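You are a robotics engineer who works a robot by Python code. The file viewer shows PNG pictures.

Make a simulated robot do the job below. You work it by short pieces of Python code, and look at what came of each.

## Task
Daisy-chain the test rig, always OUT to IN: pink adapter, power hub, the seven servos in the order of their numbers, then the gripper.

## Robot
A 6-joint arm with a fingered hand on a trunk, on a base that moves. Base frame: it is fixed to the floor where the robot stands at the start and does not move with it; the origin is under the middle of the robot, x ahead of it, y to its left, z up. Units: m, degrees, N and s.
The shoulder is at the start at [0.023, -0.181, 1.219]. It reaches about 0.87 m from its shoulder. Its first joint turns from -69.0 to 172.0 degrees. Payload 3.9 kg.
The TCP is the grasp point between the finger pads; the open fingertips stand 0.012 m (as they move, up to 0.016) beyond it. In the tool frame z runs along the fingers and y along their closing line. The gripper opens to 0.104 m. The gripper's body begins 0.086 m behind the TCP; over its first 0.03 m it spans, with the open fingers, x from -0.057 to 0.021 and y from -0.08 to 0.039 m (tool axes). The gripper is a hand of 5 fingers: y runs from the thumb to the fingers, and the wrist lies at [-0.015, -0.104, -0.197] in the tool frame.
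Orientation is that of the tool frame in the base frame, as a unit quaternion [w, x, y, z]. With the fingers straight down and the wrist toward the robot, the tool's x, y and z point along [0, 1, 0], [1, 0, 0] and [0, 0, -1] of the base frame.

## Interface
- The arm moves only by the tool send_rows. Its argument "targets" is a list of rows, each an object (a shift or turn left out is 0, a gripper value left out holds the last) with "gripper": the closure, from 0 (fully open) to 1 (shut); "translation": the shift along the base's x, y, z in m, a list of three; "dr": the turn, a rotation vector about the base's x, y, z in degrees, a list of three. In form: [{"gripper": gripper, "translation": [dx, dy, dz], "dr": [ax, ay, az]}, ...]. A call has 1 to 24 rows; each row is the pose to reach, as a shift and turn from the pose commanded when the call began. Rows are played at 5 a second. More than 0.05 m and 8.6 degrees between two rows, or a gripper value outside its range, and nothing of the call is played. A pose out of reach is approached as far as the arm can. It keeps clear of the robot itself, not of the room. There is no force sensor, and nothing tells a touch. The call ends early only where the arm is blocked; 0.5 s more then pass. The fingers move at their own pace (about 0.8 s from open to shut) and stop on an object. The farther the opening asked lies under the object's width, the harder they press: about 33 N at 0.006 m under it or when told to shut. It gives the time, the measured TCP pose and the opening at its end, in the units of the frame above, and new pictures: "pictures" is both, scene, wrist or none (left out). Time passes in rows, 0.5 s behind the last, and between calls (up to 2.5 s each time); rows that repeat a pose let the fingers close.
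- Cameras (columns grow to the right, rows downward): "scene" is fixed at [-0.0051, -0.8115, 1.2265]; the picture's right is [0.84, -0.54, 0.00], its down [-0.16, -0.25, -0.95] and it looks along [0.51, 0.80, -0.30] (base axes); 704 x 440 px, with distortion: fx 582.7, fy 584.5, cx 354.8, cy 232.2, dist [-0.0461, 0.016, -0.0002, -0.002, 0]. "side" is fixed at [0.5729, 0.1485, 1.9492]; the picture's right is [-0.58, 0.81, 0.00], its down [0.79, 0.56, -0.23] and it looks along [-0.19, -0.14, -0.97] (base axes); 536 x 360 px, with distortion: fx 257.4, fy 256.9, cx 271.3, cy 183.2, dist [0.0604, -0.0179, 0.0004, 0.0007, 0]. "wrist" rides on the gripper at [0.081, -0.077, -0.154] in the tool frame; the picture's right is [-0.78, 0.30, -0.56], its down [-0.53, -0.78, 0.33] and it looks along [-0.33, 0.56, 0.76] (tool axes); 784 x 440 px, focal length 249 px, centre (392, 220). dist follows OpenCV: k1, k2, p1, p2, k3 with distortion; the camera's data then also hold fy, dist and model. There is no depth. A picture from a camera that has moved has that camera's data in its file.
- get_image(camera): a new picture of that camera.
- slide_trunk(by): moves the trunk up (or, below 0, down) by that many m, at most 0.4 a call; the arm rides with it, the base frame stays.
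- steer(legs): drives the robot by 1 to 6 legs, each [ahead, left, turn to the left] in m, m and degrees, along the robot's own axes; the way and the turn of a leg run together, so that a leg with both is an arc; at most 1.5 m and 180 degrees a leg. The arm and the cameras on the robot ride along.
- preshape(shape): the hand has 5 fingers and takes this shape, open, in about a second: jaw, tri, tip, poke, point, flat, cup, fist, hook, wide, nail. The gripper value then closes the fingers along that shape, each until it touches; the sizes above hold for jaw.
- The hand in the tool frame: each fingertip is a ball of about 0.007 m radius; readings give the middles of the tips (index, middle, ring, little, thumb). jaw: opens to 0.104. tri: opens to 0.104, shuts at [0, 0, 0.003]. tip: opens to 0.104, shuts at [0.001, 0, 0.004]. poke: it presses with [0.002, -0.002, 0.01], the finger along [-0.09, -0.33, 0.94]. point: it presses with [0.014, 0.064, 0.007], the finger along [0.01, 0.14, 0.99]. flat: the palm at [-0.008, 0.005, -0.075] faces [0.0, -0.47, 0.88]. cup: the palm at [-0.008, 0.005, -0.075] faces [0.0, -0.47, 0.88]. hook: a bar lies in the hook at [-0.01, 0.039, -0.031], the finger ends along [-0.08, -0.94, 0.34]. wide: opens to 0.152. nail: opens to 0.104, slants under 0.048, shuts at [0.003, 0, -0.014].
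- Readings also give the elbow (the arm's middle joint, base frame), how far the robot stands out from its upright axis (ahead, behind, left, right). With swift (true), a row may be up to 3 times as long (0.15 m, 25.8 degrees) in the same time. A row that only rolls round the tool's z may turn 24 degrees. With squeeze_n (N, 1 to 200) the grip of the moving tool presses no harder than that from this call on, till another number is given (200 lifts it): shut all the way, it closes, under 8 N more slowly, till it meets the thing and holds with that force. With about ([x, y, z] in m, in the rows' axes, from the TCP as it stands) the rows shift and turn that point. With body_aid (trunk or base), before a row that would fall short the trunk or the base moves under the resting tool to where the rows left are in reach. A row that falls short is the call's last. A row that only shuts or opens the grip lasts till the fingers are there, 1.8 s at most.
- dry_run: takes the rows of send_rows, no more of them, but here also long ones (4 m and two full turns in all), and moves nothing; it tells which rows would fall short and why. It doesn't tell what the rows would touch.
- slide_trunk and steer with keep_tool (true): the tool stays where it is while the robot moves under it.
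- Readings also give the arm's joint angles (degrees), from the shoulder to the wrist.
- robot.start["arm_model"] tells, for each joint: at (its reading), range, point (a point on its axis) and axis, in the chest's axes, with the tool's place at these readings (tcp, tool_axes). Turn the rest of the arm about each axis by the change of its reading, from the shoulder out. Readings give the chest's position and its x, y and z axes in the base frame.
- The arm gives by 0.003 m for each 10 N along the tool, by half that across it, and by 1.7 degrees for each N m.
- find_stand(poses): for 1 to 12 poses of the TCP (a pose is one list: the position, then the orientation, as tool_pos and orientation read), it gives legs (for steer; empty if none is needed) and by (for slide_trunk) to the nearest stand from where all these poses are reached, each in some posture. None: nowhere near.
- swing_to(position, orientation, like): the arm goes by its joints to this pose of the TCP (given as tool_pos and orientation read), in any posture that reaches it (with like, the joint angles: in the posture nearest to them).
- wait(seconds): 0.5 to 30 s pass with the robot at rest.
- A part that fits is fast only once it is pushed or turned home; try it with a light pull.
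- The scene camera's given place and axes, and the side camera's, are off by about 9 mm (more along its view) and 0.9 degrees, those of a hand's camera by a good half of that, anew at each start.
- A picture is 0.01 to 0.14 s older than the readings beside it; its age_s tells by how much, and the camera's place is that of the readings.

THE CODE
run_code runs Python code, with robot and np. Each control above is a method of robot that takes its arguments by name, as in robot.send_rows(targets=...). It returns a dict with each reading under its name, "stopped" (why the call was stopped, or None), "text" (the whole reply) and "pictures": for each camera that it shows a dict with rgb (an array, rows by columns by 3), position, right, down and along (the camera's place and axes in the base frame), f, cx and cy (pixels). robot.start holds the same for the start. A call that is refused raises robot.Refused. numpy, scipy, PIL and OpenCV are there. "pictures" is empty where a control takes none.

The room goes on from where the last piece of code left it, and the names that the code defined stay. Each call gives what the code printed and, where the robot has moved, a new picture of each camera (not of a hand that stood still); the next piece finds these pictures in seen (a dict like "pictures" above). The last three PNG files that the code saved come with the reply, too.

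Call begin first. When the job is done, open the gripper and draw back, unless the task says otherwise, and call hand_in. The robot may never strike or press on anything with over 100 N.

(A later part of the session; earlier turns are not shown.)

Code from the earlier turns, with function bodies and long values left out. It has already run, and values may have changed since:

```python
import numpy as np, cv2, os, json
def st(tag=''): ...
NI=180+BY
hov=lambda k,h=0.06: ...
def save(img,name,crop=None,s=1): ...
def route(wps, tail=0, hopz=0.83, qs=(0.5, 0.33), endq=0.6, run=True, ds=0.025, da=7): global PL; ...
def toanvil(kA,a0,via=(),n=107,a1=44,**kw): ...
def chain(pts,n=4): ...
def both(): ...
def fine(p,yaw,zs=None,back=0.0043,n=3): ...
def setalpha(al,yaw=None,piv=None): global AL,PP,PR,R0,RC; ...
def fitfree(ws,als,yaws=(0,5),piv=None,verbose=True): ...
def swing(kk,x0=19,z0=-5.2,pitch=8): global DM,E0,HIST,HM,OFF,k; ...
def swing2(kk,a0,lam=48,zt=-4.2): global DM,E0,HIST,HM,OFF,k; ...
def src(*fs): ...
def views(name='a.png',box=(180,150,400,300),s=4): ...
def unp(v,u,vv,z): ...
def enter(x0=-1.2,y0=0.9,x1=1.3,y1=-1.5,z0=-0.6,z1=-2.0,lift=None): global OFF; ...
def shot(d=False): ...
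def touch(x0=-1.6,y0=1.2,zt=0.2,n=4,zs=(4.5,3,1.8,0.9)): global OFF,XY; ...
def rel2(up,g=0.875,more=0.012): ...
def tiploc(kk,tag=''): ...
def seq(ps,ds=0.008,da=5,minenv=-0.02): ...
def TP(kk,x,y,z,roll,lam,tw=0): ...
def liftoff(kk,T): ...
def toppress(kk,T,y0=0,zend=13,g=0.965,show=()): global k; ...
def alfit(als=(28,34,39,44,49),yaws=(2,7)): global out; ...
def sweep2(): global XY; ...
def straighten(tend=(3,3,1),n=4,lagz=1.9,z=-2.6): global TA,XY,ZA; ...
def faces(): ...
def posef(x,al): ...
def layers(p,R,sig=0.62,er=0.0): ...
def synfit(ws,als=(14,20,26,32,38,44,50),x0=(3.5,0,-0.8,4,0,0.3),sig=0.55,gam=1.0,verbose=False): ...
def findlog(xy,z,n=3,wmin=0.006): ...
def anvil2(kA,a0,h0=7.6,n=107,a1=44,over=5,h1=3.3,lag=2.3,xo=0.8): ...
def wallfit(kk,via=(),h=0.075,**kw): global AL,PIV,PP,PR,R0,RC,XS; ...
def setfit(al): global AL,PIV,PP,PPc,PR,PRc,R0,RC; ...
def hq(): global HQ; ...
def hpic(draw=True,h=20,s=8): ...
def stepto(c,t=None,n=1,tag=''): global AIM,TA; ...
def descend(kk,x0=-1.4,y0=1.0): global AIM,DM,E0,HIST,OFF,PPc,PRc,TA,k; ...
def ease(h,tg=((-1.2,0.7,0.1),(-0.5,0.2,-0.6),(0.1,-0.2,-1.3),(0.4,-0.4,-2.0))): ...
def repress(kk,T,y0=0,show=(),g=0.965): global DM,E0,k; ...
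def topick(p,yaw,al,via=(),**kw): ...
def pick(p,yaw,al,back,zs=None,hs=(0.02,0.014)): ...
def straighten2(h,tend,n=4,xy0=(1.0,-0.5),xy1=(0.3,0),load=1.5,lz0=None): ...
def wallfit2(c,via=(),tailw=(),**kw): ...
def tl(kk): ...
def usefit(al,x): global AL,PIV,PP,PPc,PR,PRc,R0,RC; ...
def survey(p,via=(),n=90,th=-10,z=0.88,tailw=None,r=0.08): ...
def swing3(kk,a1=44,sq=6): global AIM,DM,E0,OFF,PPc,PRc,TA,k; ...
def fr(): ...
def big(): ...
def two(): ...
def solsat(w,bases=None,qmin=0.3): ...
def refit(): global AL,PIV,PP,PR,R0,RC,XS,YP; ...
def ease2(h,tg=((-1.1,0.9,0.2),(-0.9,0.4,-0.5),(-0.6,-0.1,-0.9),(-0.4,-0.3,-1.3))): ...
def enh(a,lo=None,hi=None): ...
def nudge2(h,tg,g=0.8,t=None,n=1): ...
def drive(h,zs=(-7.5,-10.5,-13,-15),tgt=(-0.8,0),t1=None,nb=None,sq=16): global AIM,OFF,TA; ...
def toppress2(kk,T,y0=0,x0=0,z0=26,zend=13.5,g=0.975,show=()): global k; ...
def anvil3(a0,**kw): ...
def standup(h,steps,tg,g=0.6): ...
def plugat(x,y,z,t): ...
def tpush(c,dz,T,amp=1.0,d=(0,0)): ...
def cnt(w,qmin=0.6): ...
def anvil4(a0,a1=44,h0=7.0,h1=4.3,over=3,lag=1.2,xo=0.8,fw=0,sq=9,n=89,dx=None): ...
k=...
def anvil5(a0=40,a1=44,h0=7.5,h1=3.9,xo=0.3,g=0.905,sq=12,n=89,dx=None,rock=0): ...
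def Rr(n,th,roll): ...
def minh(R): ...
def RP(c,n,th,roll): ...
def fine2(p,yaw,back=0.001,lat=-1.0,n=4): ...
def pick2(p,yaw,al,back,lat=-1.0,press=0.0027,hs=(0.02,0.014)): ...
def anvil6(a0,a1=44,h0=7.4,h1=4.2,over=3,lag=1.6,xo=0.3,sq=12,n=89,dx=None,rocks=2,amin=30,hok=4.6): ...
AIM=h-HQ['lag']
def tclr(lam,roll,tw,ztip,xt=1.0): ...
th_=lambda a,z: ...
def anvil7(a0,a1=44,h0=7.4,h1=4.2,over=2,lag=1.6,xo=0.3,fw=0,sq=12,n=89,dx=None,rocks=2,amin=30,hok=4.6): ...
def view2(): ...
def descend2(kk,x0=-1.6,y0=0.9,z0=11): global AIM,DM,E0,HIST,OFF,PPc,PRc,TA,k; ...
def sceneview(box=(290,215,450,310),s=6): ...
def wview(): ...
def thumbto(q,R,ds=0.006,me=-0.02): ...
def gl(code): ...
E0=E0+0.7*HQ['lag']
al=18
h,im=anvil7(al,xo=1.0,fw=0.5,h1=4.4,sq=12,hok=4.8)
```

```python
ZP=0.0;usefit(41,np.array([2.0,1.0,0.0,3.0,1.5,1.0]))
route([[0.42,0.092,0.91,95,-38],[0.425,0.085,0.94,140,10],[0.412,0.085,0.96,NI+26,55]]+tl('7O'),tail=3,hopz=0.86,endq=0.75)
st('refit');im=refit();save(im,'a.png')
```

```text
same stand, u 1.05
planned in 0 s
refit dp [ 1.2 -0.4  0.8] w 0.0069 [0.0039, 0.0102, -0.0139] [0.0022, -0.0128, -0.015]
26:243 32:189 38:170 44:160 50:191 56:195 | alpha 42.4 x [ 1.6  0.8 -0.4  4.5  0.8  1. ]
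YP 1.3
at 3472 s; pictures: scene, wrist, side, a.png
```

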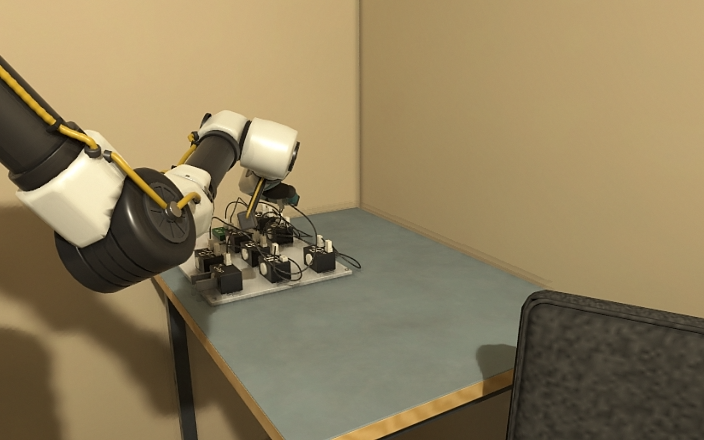

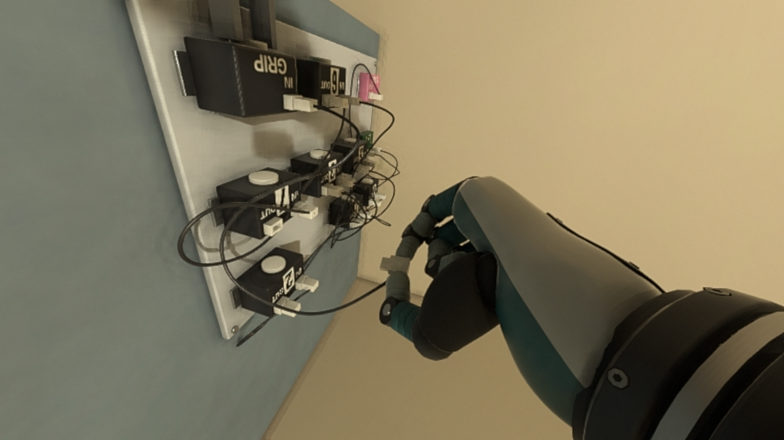

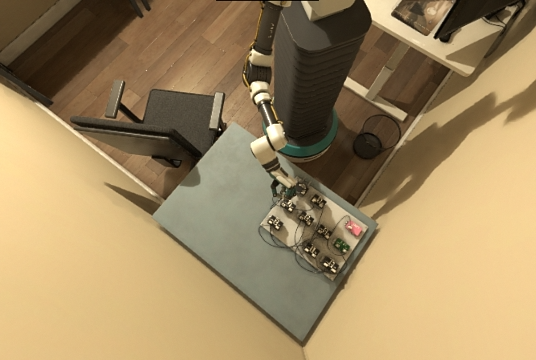

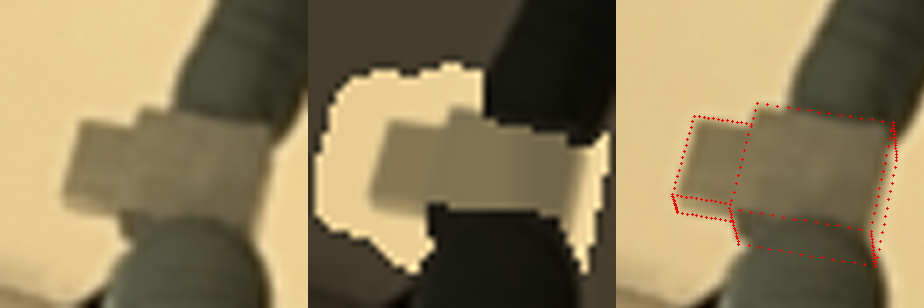

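```python
kk='7O'
route([[*hov(kk,0.04),NI,42],[*hov(kk,0),NI,30],[*hov(kk,-0.008),NI,50]],tail=2,hopz=0.86)
TI=(8,18,0)
h=descend(kk,x0=-1.0,y0=0.9);save(big(),'a.png');save(np.hstack([enh(hpic(True,26,14)),enh(hpic(False,26,14))]),'b.png')
```

```text
same stand, u 0.99
planned in 0 s
loc e [ 0.2 -1.   0.5] d [ 0.8  0.3 -1.6 -0.  -0.   0.1] (82, 99, array([0.17, 0.24, 0.22, 0.06, 0.08, 0.06]))
 aim [-1.   0.9  9. ] hand [-0.8   1.41  9.59] lag [0.2 0.5 0.6] 72 0.0069
 aim [-1.2  0.5  5.1] hand [-1.66  1.98  5.23] lag [-0.5  1.5  0.1] 53 0.0069
 aim [-0.6 -0.4  3.1] hand [-0.19 -0.34  2.89] lag [ 0.4  0.1 -0.3] 48 0.0069
 aim [-1.3  0.6  2.1] hand [-1.09  0.26  1.79] lag [ 0.2 -0.3 -0.3] 45 0.0069
 aim [-1.2  1.1  2. ] hand [-0.93  0.47  1.81] lag [ 0.3 -0.6 -0.2] 47 0.0069
at 3479 s; pictures: scene, wrist, side, a.png, b.png
```

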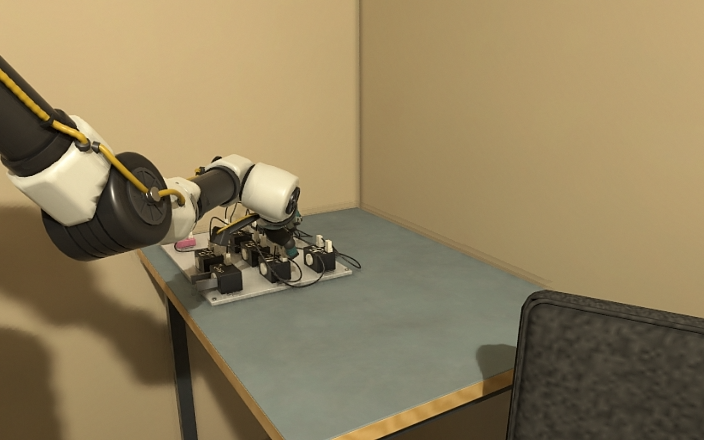

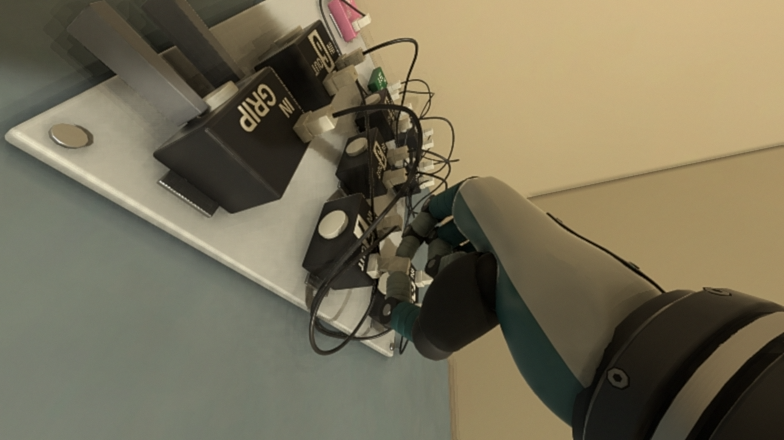

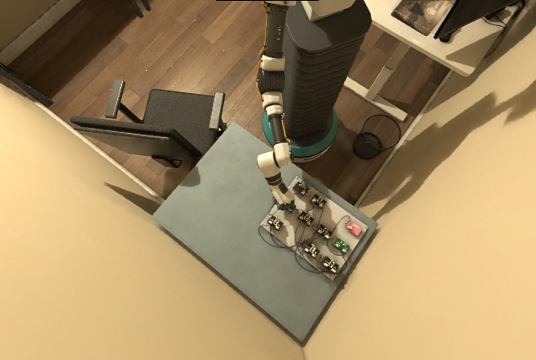

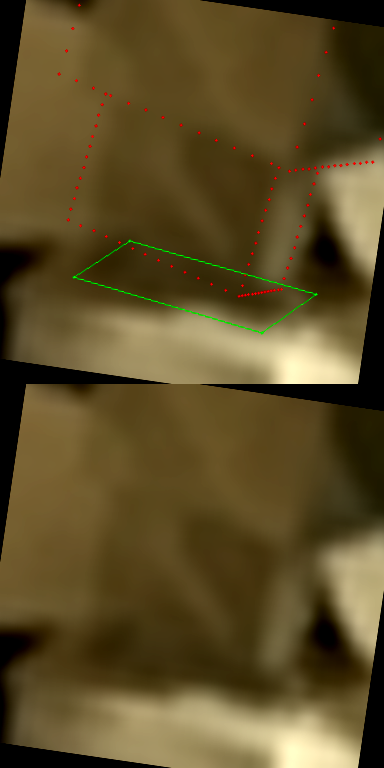

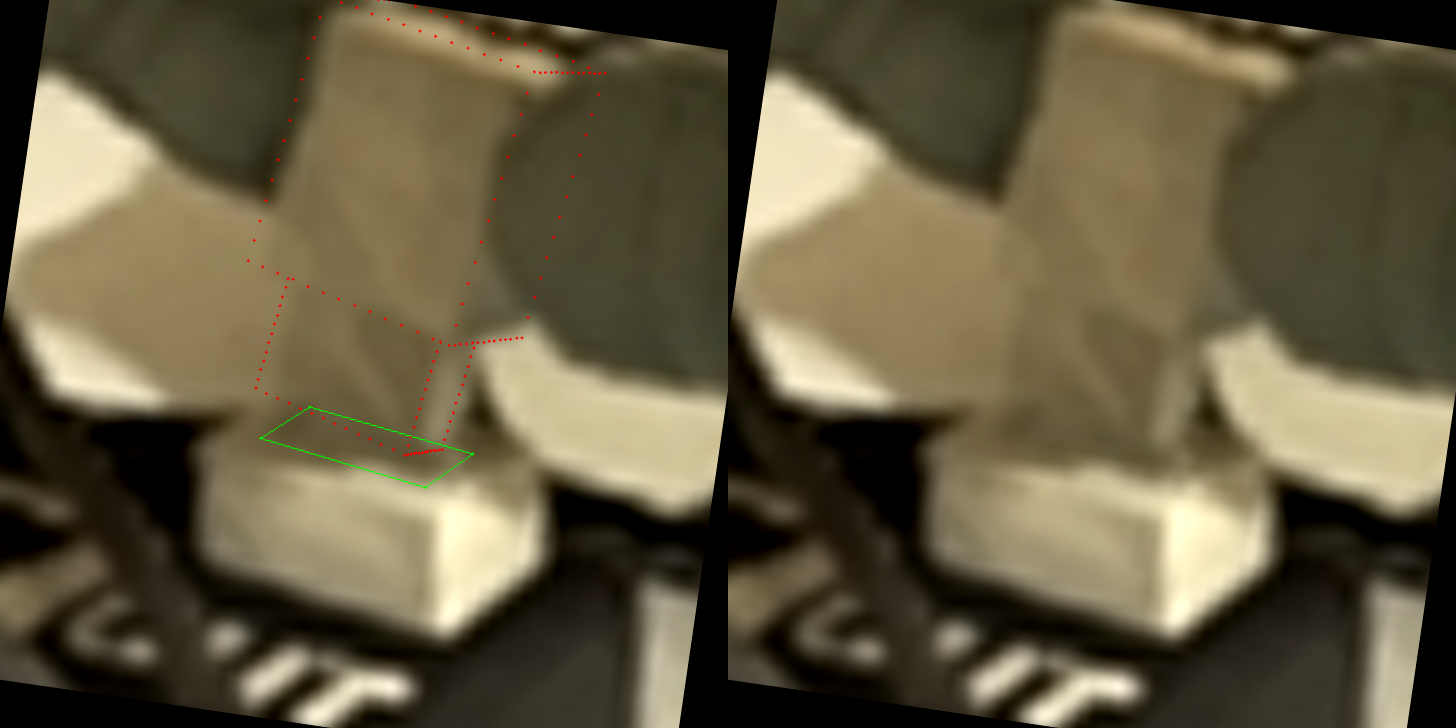

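```python
ims_=[]
for tg_ in ((-0.9,1.0,1.3),(-0.8,0.9,0.5)):
    h=stepto(AIM+0.9*(np.array(tg_)-h));ims_.append(big())
save(np.hstack(ims_),'a.png');save(np.hstack([enh(hpic(True,26,14)),enh(hpic(False,26,14))]),'b.png')
```

```text
aim [-1.2  1.5  1.6] hand [-1.19  1.5   1.75] lag [ 0.  -0.   0.2] 52 0.0069
 aim [-0.8  1.   0.4] hand [-0.45  1.75  0.36] lag [ 0.4  0.8 -0.1] 49 0.0069
at 3479 s; pictures: scene, wrist, side, a.png, b.png
```

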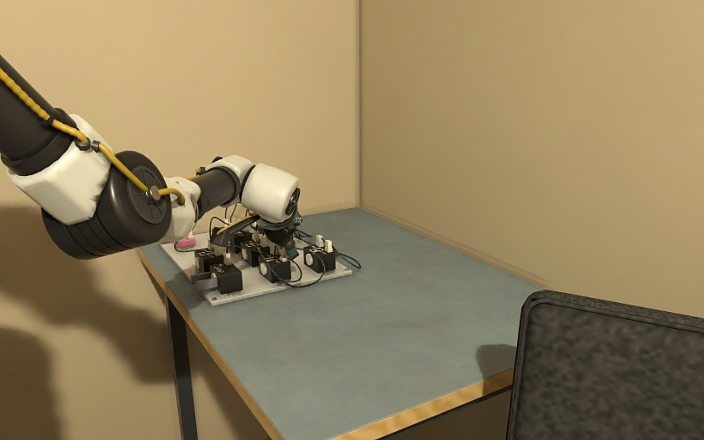

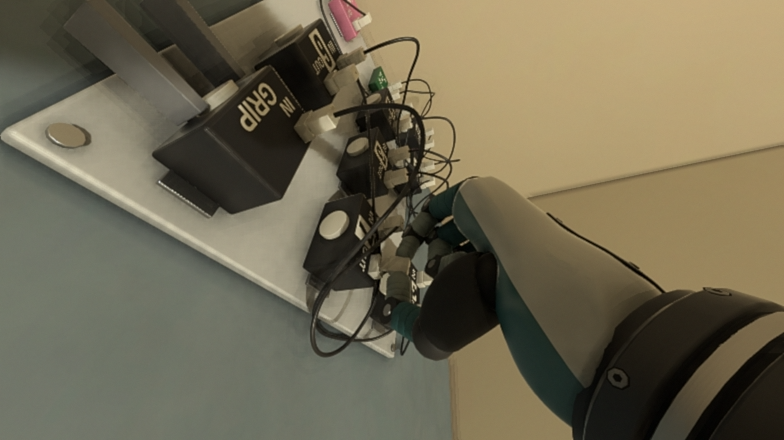

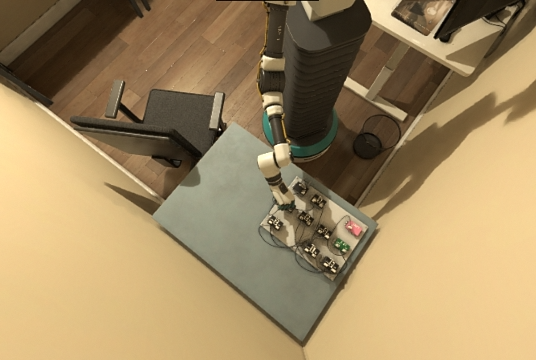

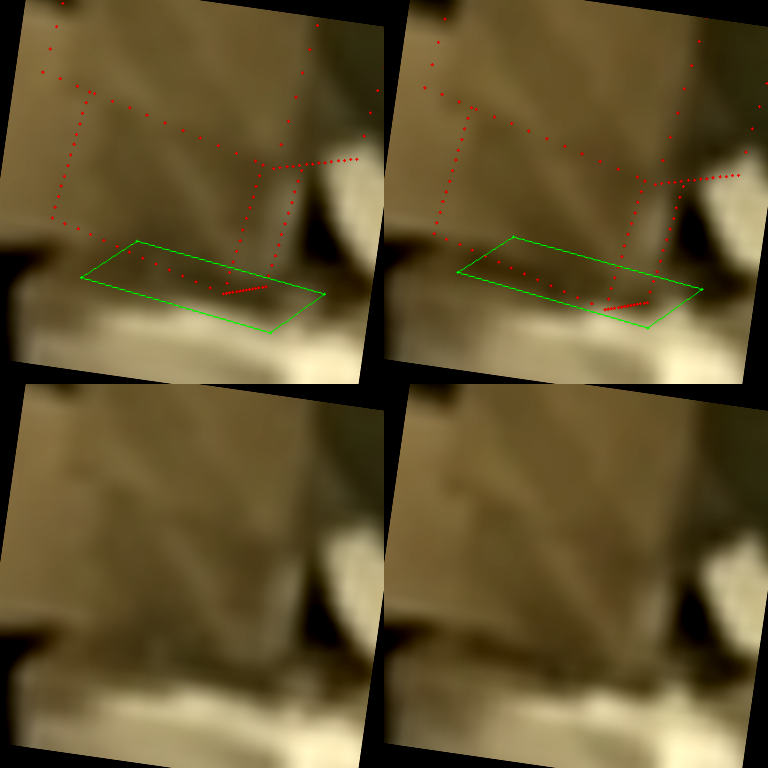

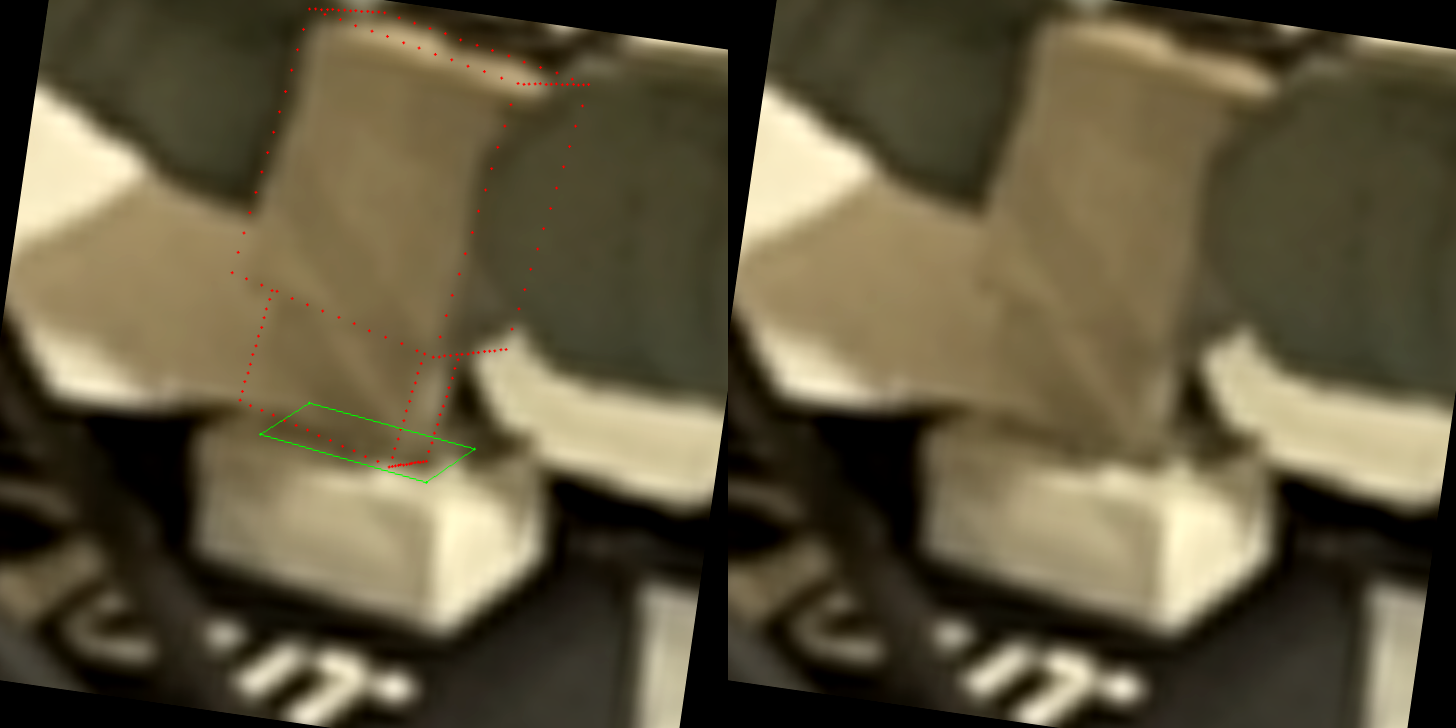

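```python
ims_=[]
for i in range(4):
    er=np.array([-0.6,0.55,0.2])-h
    if abs(er[1])<0.25: break
    h=stepto(AIM+np.clip(0.5*er,-0.55,0.55));ims_.append(big())
save(np.hstack(ims_),'a.png');save(np.hstack([enh(hpic(True,26,14)),enh(hpic(False,26,14))]),'b.png')
```

```text
aim [-0.9  0.5  0.4] hand [-0.59  1.15  0.48] lag [0.3 0.7 0.1] 44 0.0069
 aim [-0.9  0.2  0.2] hand [-0.63  1.08  0.44] lag [0.3 1.  0.2] 43 0.007
 aim [-0.9 -0.1  0.1] hand [-0.7   0.98  0.6 ] lag [0.2 1.1 0.5] 49 0.007
 aim [-0.9 -0.3 -0.1] hand [-0.23 -0.23  0.36] lag [0.6 0.1 0.4] 51 0.007
at 3481 s; pictures: scene, wrist, side, a.png, b.png
```

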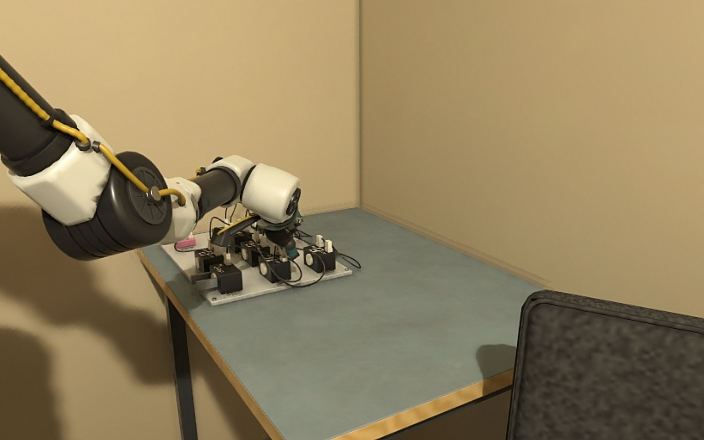

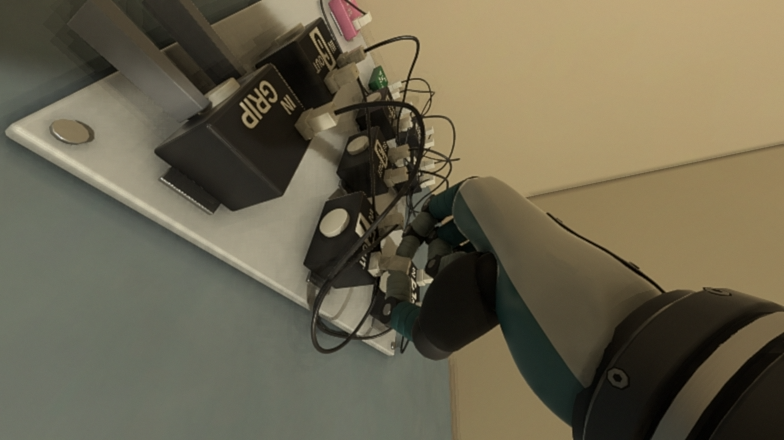

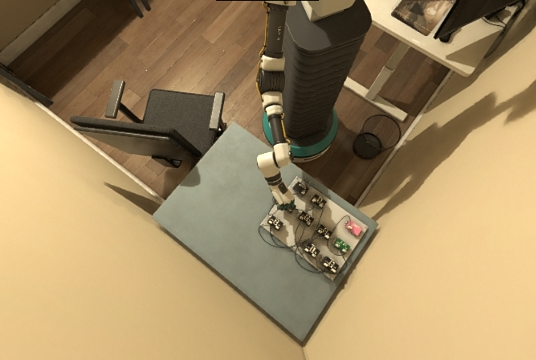

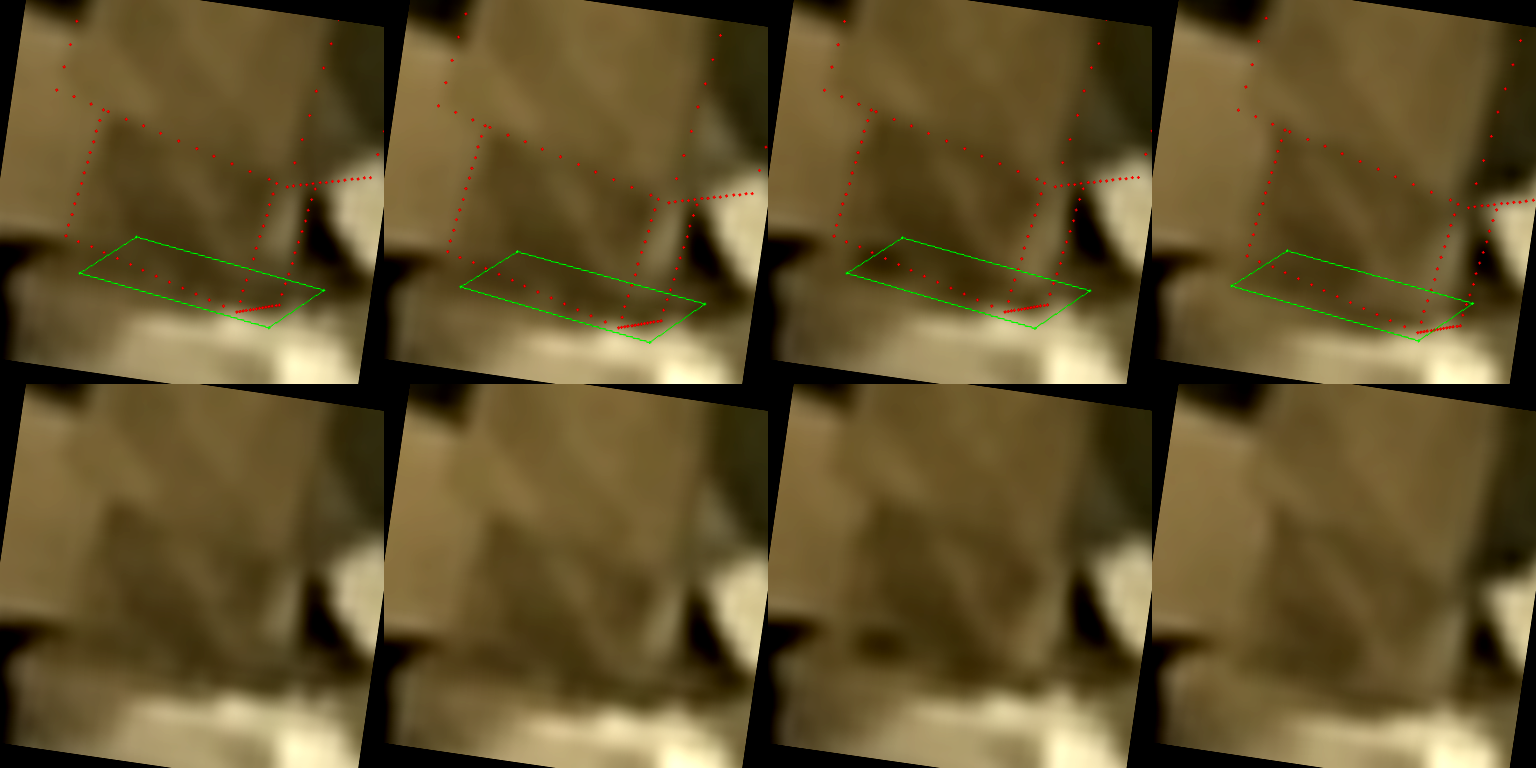

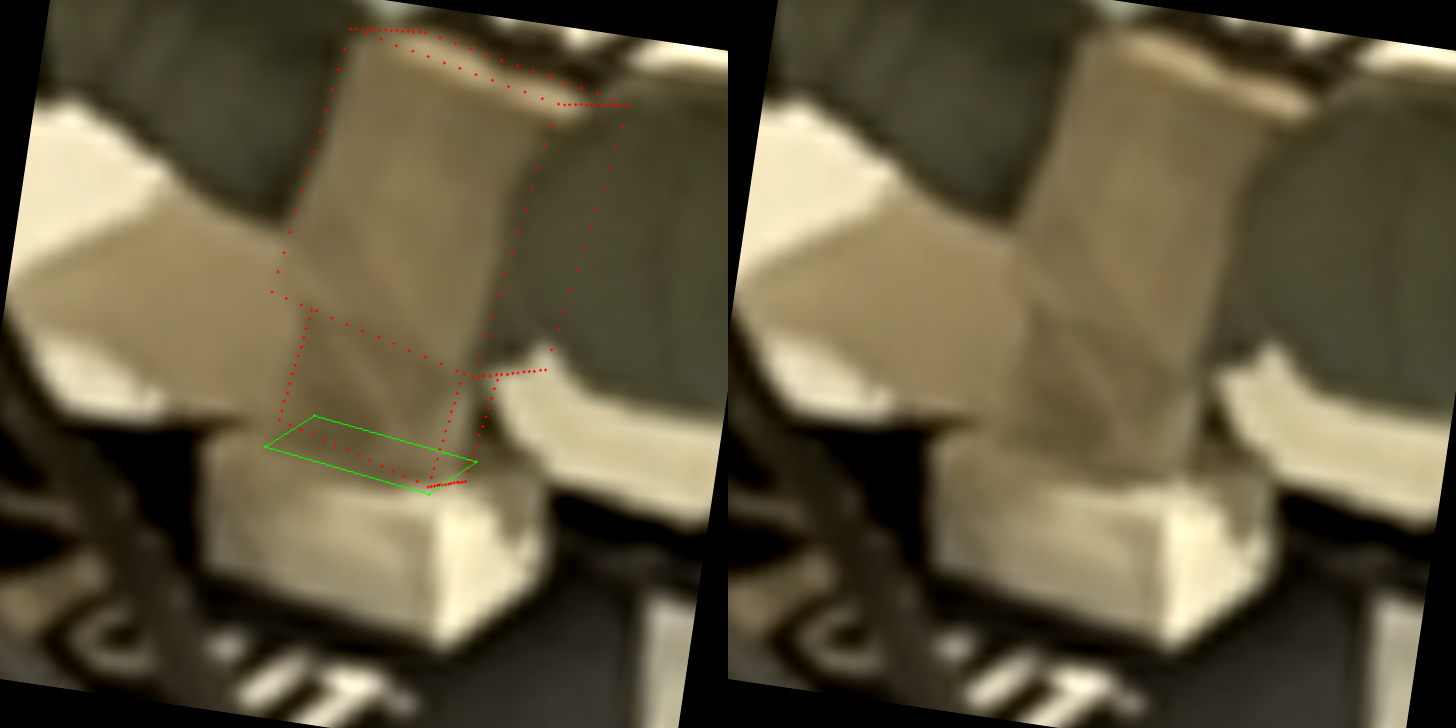

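```python
ims_=[]
for d,t_ in (((-0.1,0.2,-0.9),(8,17,0)),((-0.2,0.2,-0.7),(8,13,0)),((-0.2,0.1,-0.7),(8,9,0))):
    h=stepto(AIM+np.array(d),t_,n=2);ims_.append(big())
save(np.hstack(ims_),'a.png');save(np.hstack([enh(hpic(True,26,14)),enh(hpic(False,26,14))]),'b.png');save(enh(two()),'c.png')
```

```text
aim [-1.  -0.1 -1. ] hand [ 0.05  0.02 -0.29] lag [1.  0.2 0.7] 56 0.0073
 aim [-1.2  0.1 -1.7] hand [-0.83 -0.47 -0.39] lag [ 0.3 -0.6  1.3] 48 0.0074
 aim [-1.4  0.2 -2.4] hand [-0.77 -0.1  -1.15] lag [ 0.6 -0.2  1.2] 49 0.0071
at 3483 s; pictures: scene, wrist, side, a.png, b.png, c.png
```

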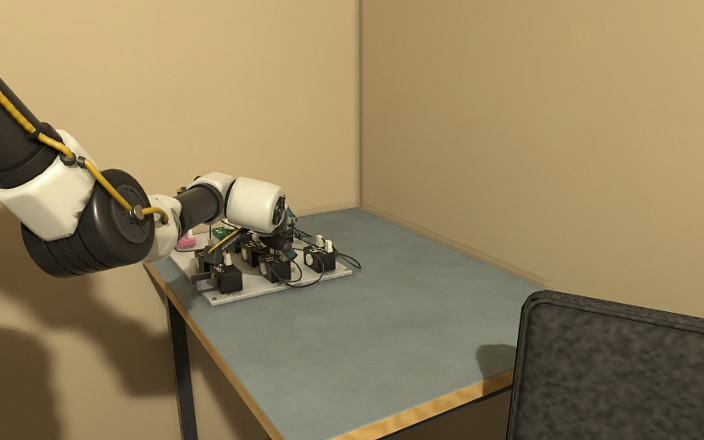

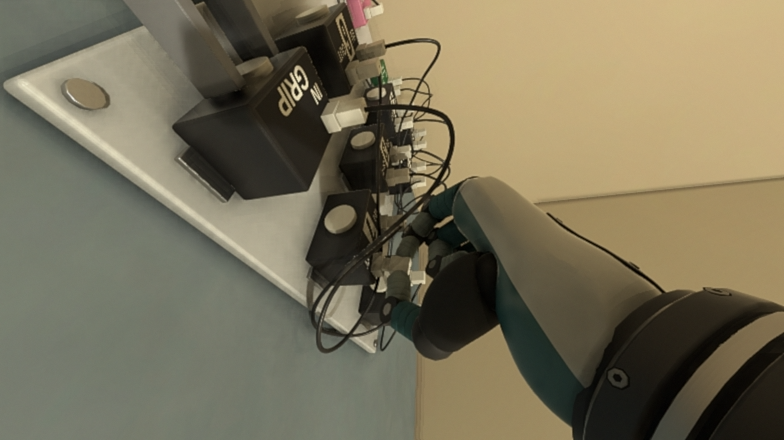

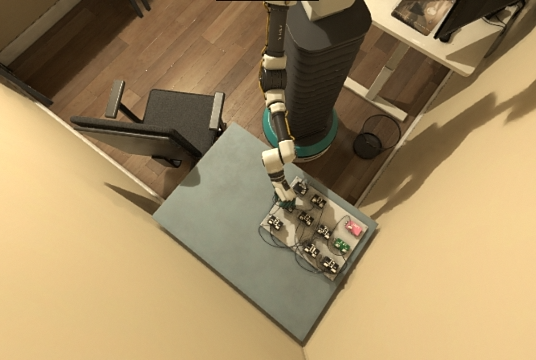

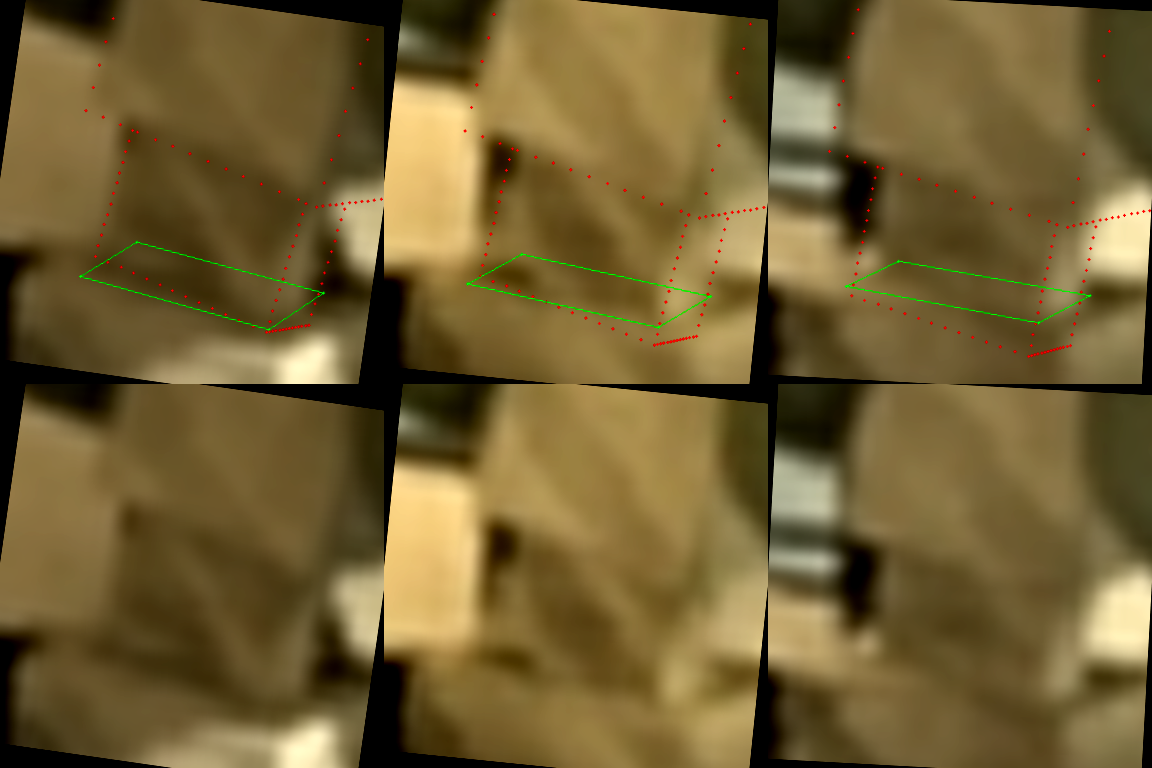

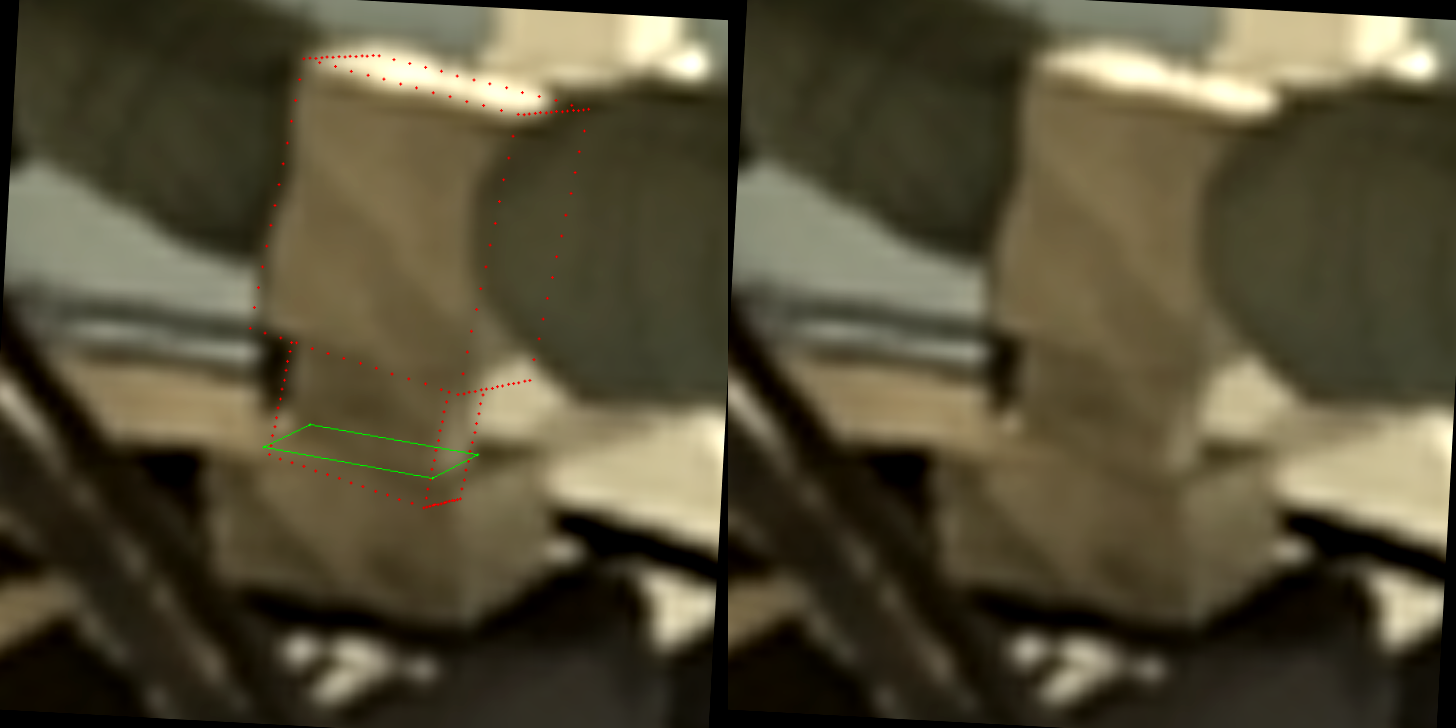

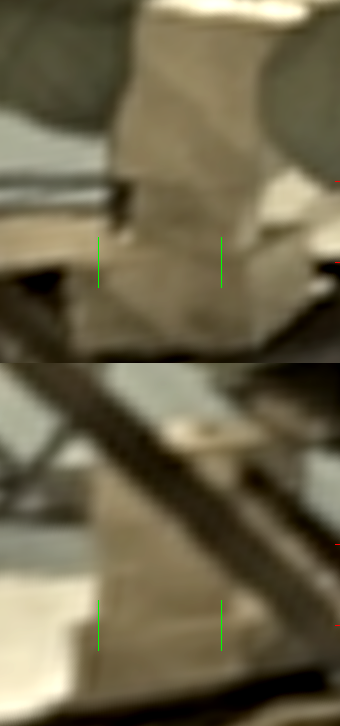

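```python
h=stepto(AIM+[-0.1,0.2,-0.9],(8,5,0),n=3)
h,im=drive(h,zs=(-5.2,-7.2),tgt=(-1.0,0.4),t1=(8,4,0),sq=12,nb='7I')
save(enh(im),'a.png')
```

```text
aim [-1.5  0.4 -3.3] hand [-1.22  0.73 -1.54] lag [0.2 0.4 1.8] 40 0.0067
push -5.2 lag [ 0.1 -0.   3.2] hand [-1.14  0.01 -2.07] (36, 45) [0.29 0.41 0.21] 0.0072
push -7.2 lag [0.5 0.1 4. ] hand [-0.58  0.51 -3.24] (34, 46) [0.27 0.37 0.22] 0.0073
at 3489 s; pictures: scene, wrist, side, a.png
```

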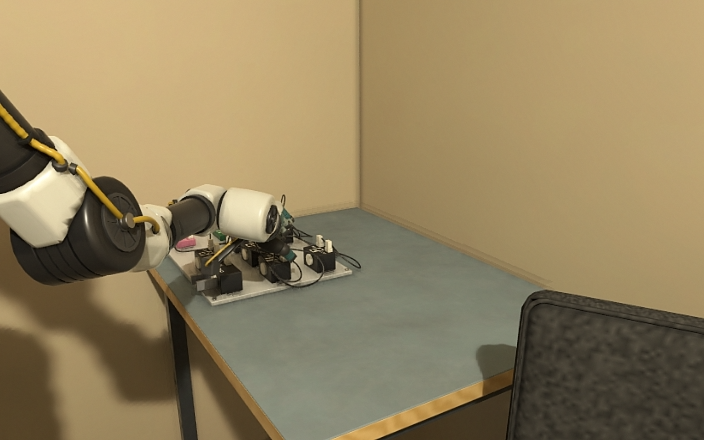

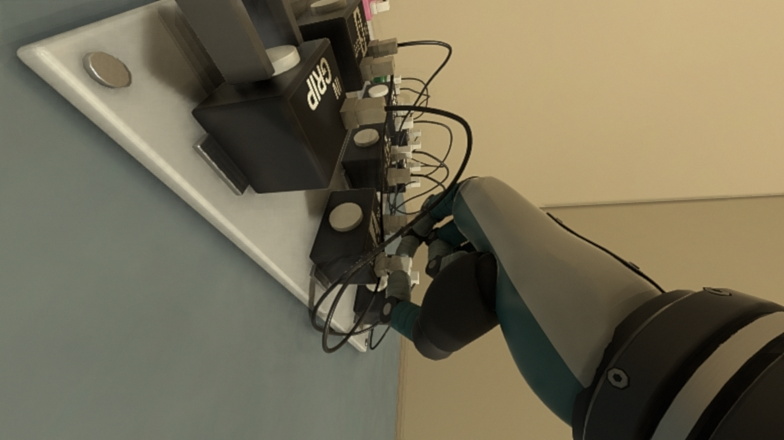

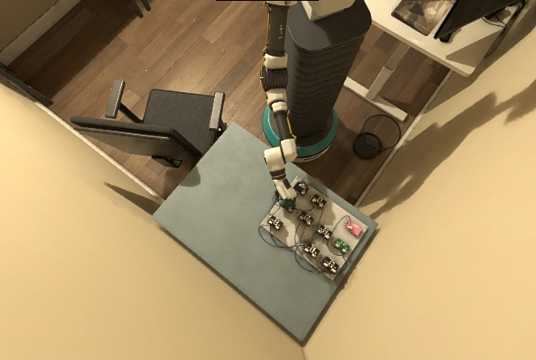

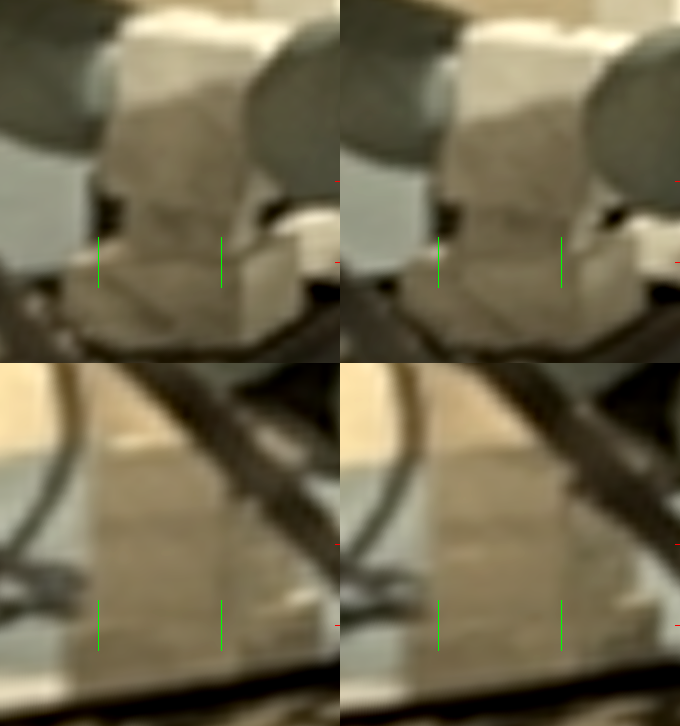

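```python
h,im=drive(h,zs=(-9,-11),tgt=(-1.0,0.6),t1=(5.5,3,0),sq=12,nb='7I')
save(enh(im),'a.png')
```

```text
push -9.0 lag [ 0.9 -0.4  5.7] hand [-0.57  0.13 -3.34] (34, 45) [0.28 0.45 0.25] 0.0073
push -11.0 lag [ 1.  -0.7  7.7] hand [-0.79  0.32 -3.44] (34, 44) [0.27 0.43 0.21] 0.0073
at 3494 s; pictures: scene, wrist, side, a.png
```

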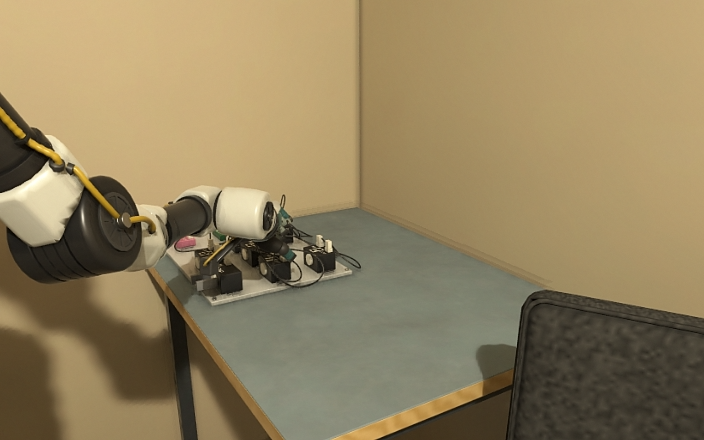

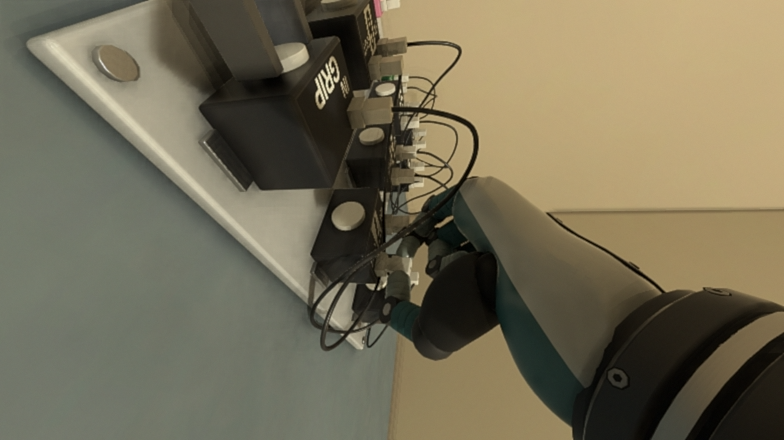

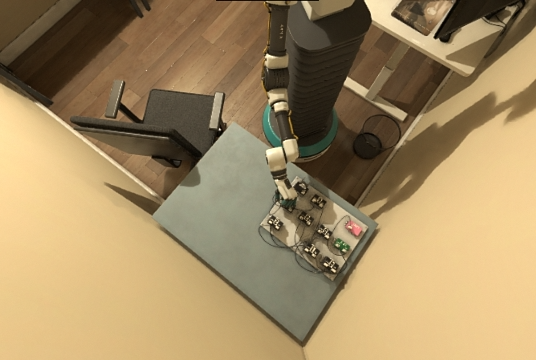

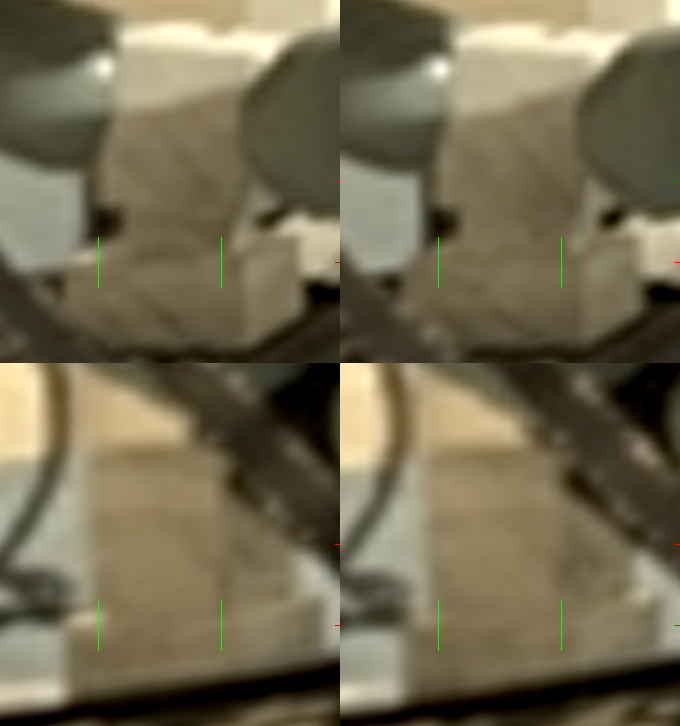

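```python
h=stepto([AIM[0]+0.2,AIM[1]-0.3,-6.0],(10.5,4,0),n=4)
h,im=drive(h,zs=(-8,-10),tgt=(-1.0,0.9),t1=(10.5,4,0),sq=12,nb='7I')
save(enh(im),'a.png')
```

```text
aim [-1.7  0.6 -6. ] hand [-1.23  0.09 -3.91] lag [ 0.5 -0.5  2.1] 31 0.0073
push -8.0 lag [ 0.9 -0.7  3.7] hand [-0.59  0.67 -4.4 ] (28, 41) [0.38 0.57 0.23] 0.0077
push -10.0 lag [ 1.  -0.7  5.3] hand [-0.85  0.89 -4.82] (25, 37) [0.35 0.47 0.22] 0.0078
at 3500 s; pictures: scene, wrist, side, a.png
```

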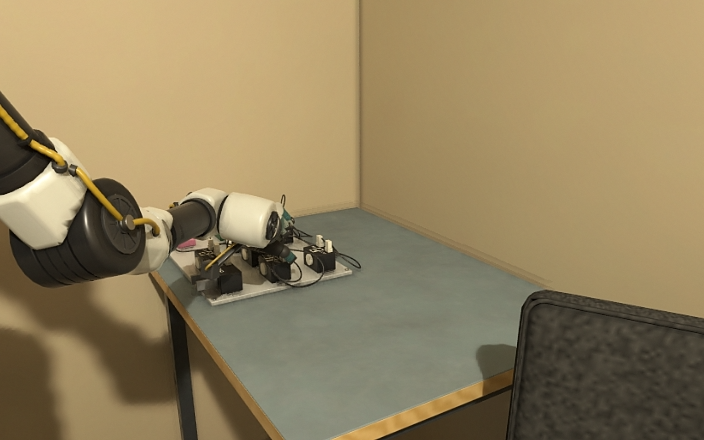

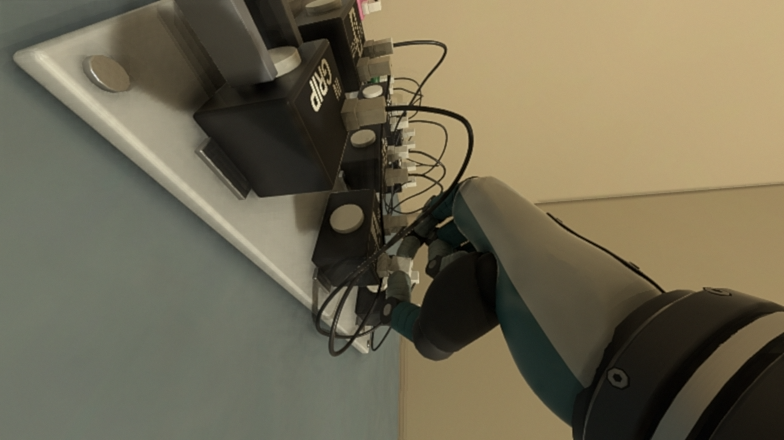

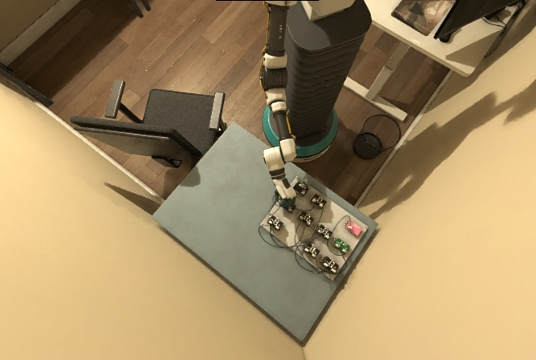

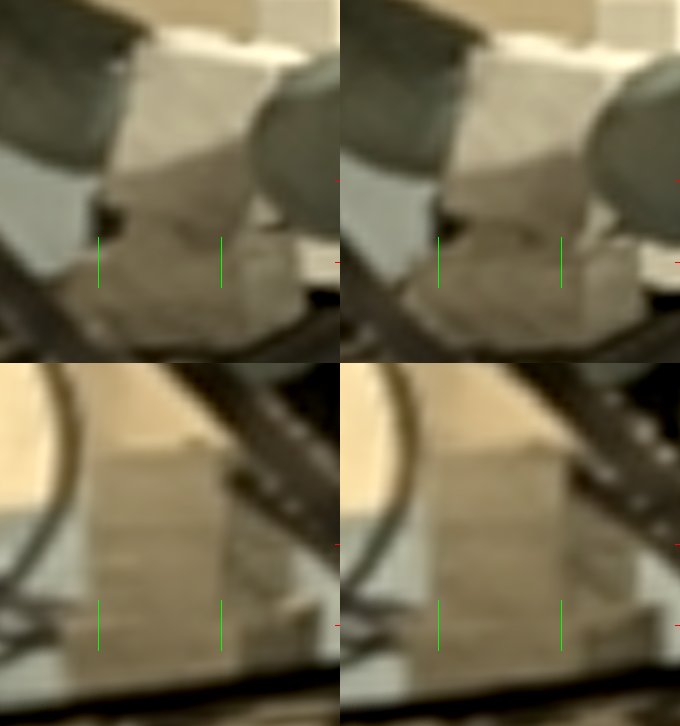

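```python
stepto([AIM[0],AIM[1],-7.0],(9,4,0),n=2)
rel2(0.003,g=0.885,more=0.015)
T=(5,38,3)
seq([TP(k,-0.8,0,27,*T)],ds=0.004,da=3);hq();E0=E0+0.7*HQ['lag'];print(HQ['lag'],HQ['info'])
save(enh(two()),'a.png')
```

```text
aim [-1.9  1.6 -7. ] hand [-0.81  1.06 -4.69] lag [ 1.  -0.5  2.4] 31 0.0077
[ 0.8512 -0.4736  0.094 ] (53, 66, array([0.21, 0.36, 0.24, 0.06, 0.06, 0.07]))
at 3504 s; pictures: scene, wrist, side, a.png
```

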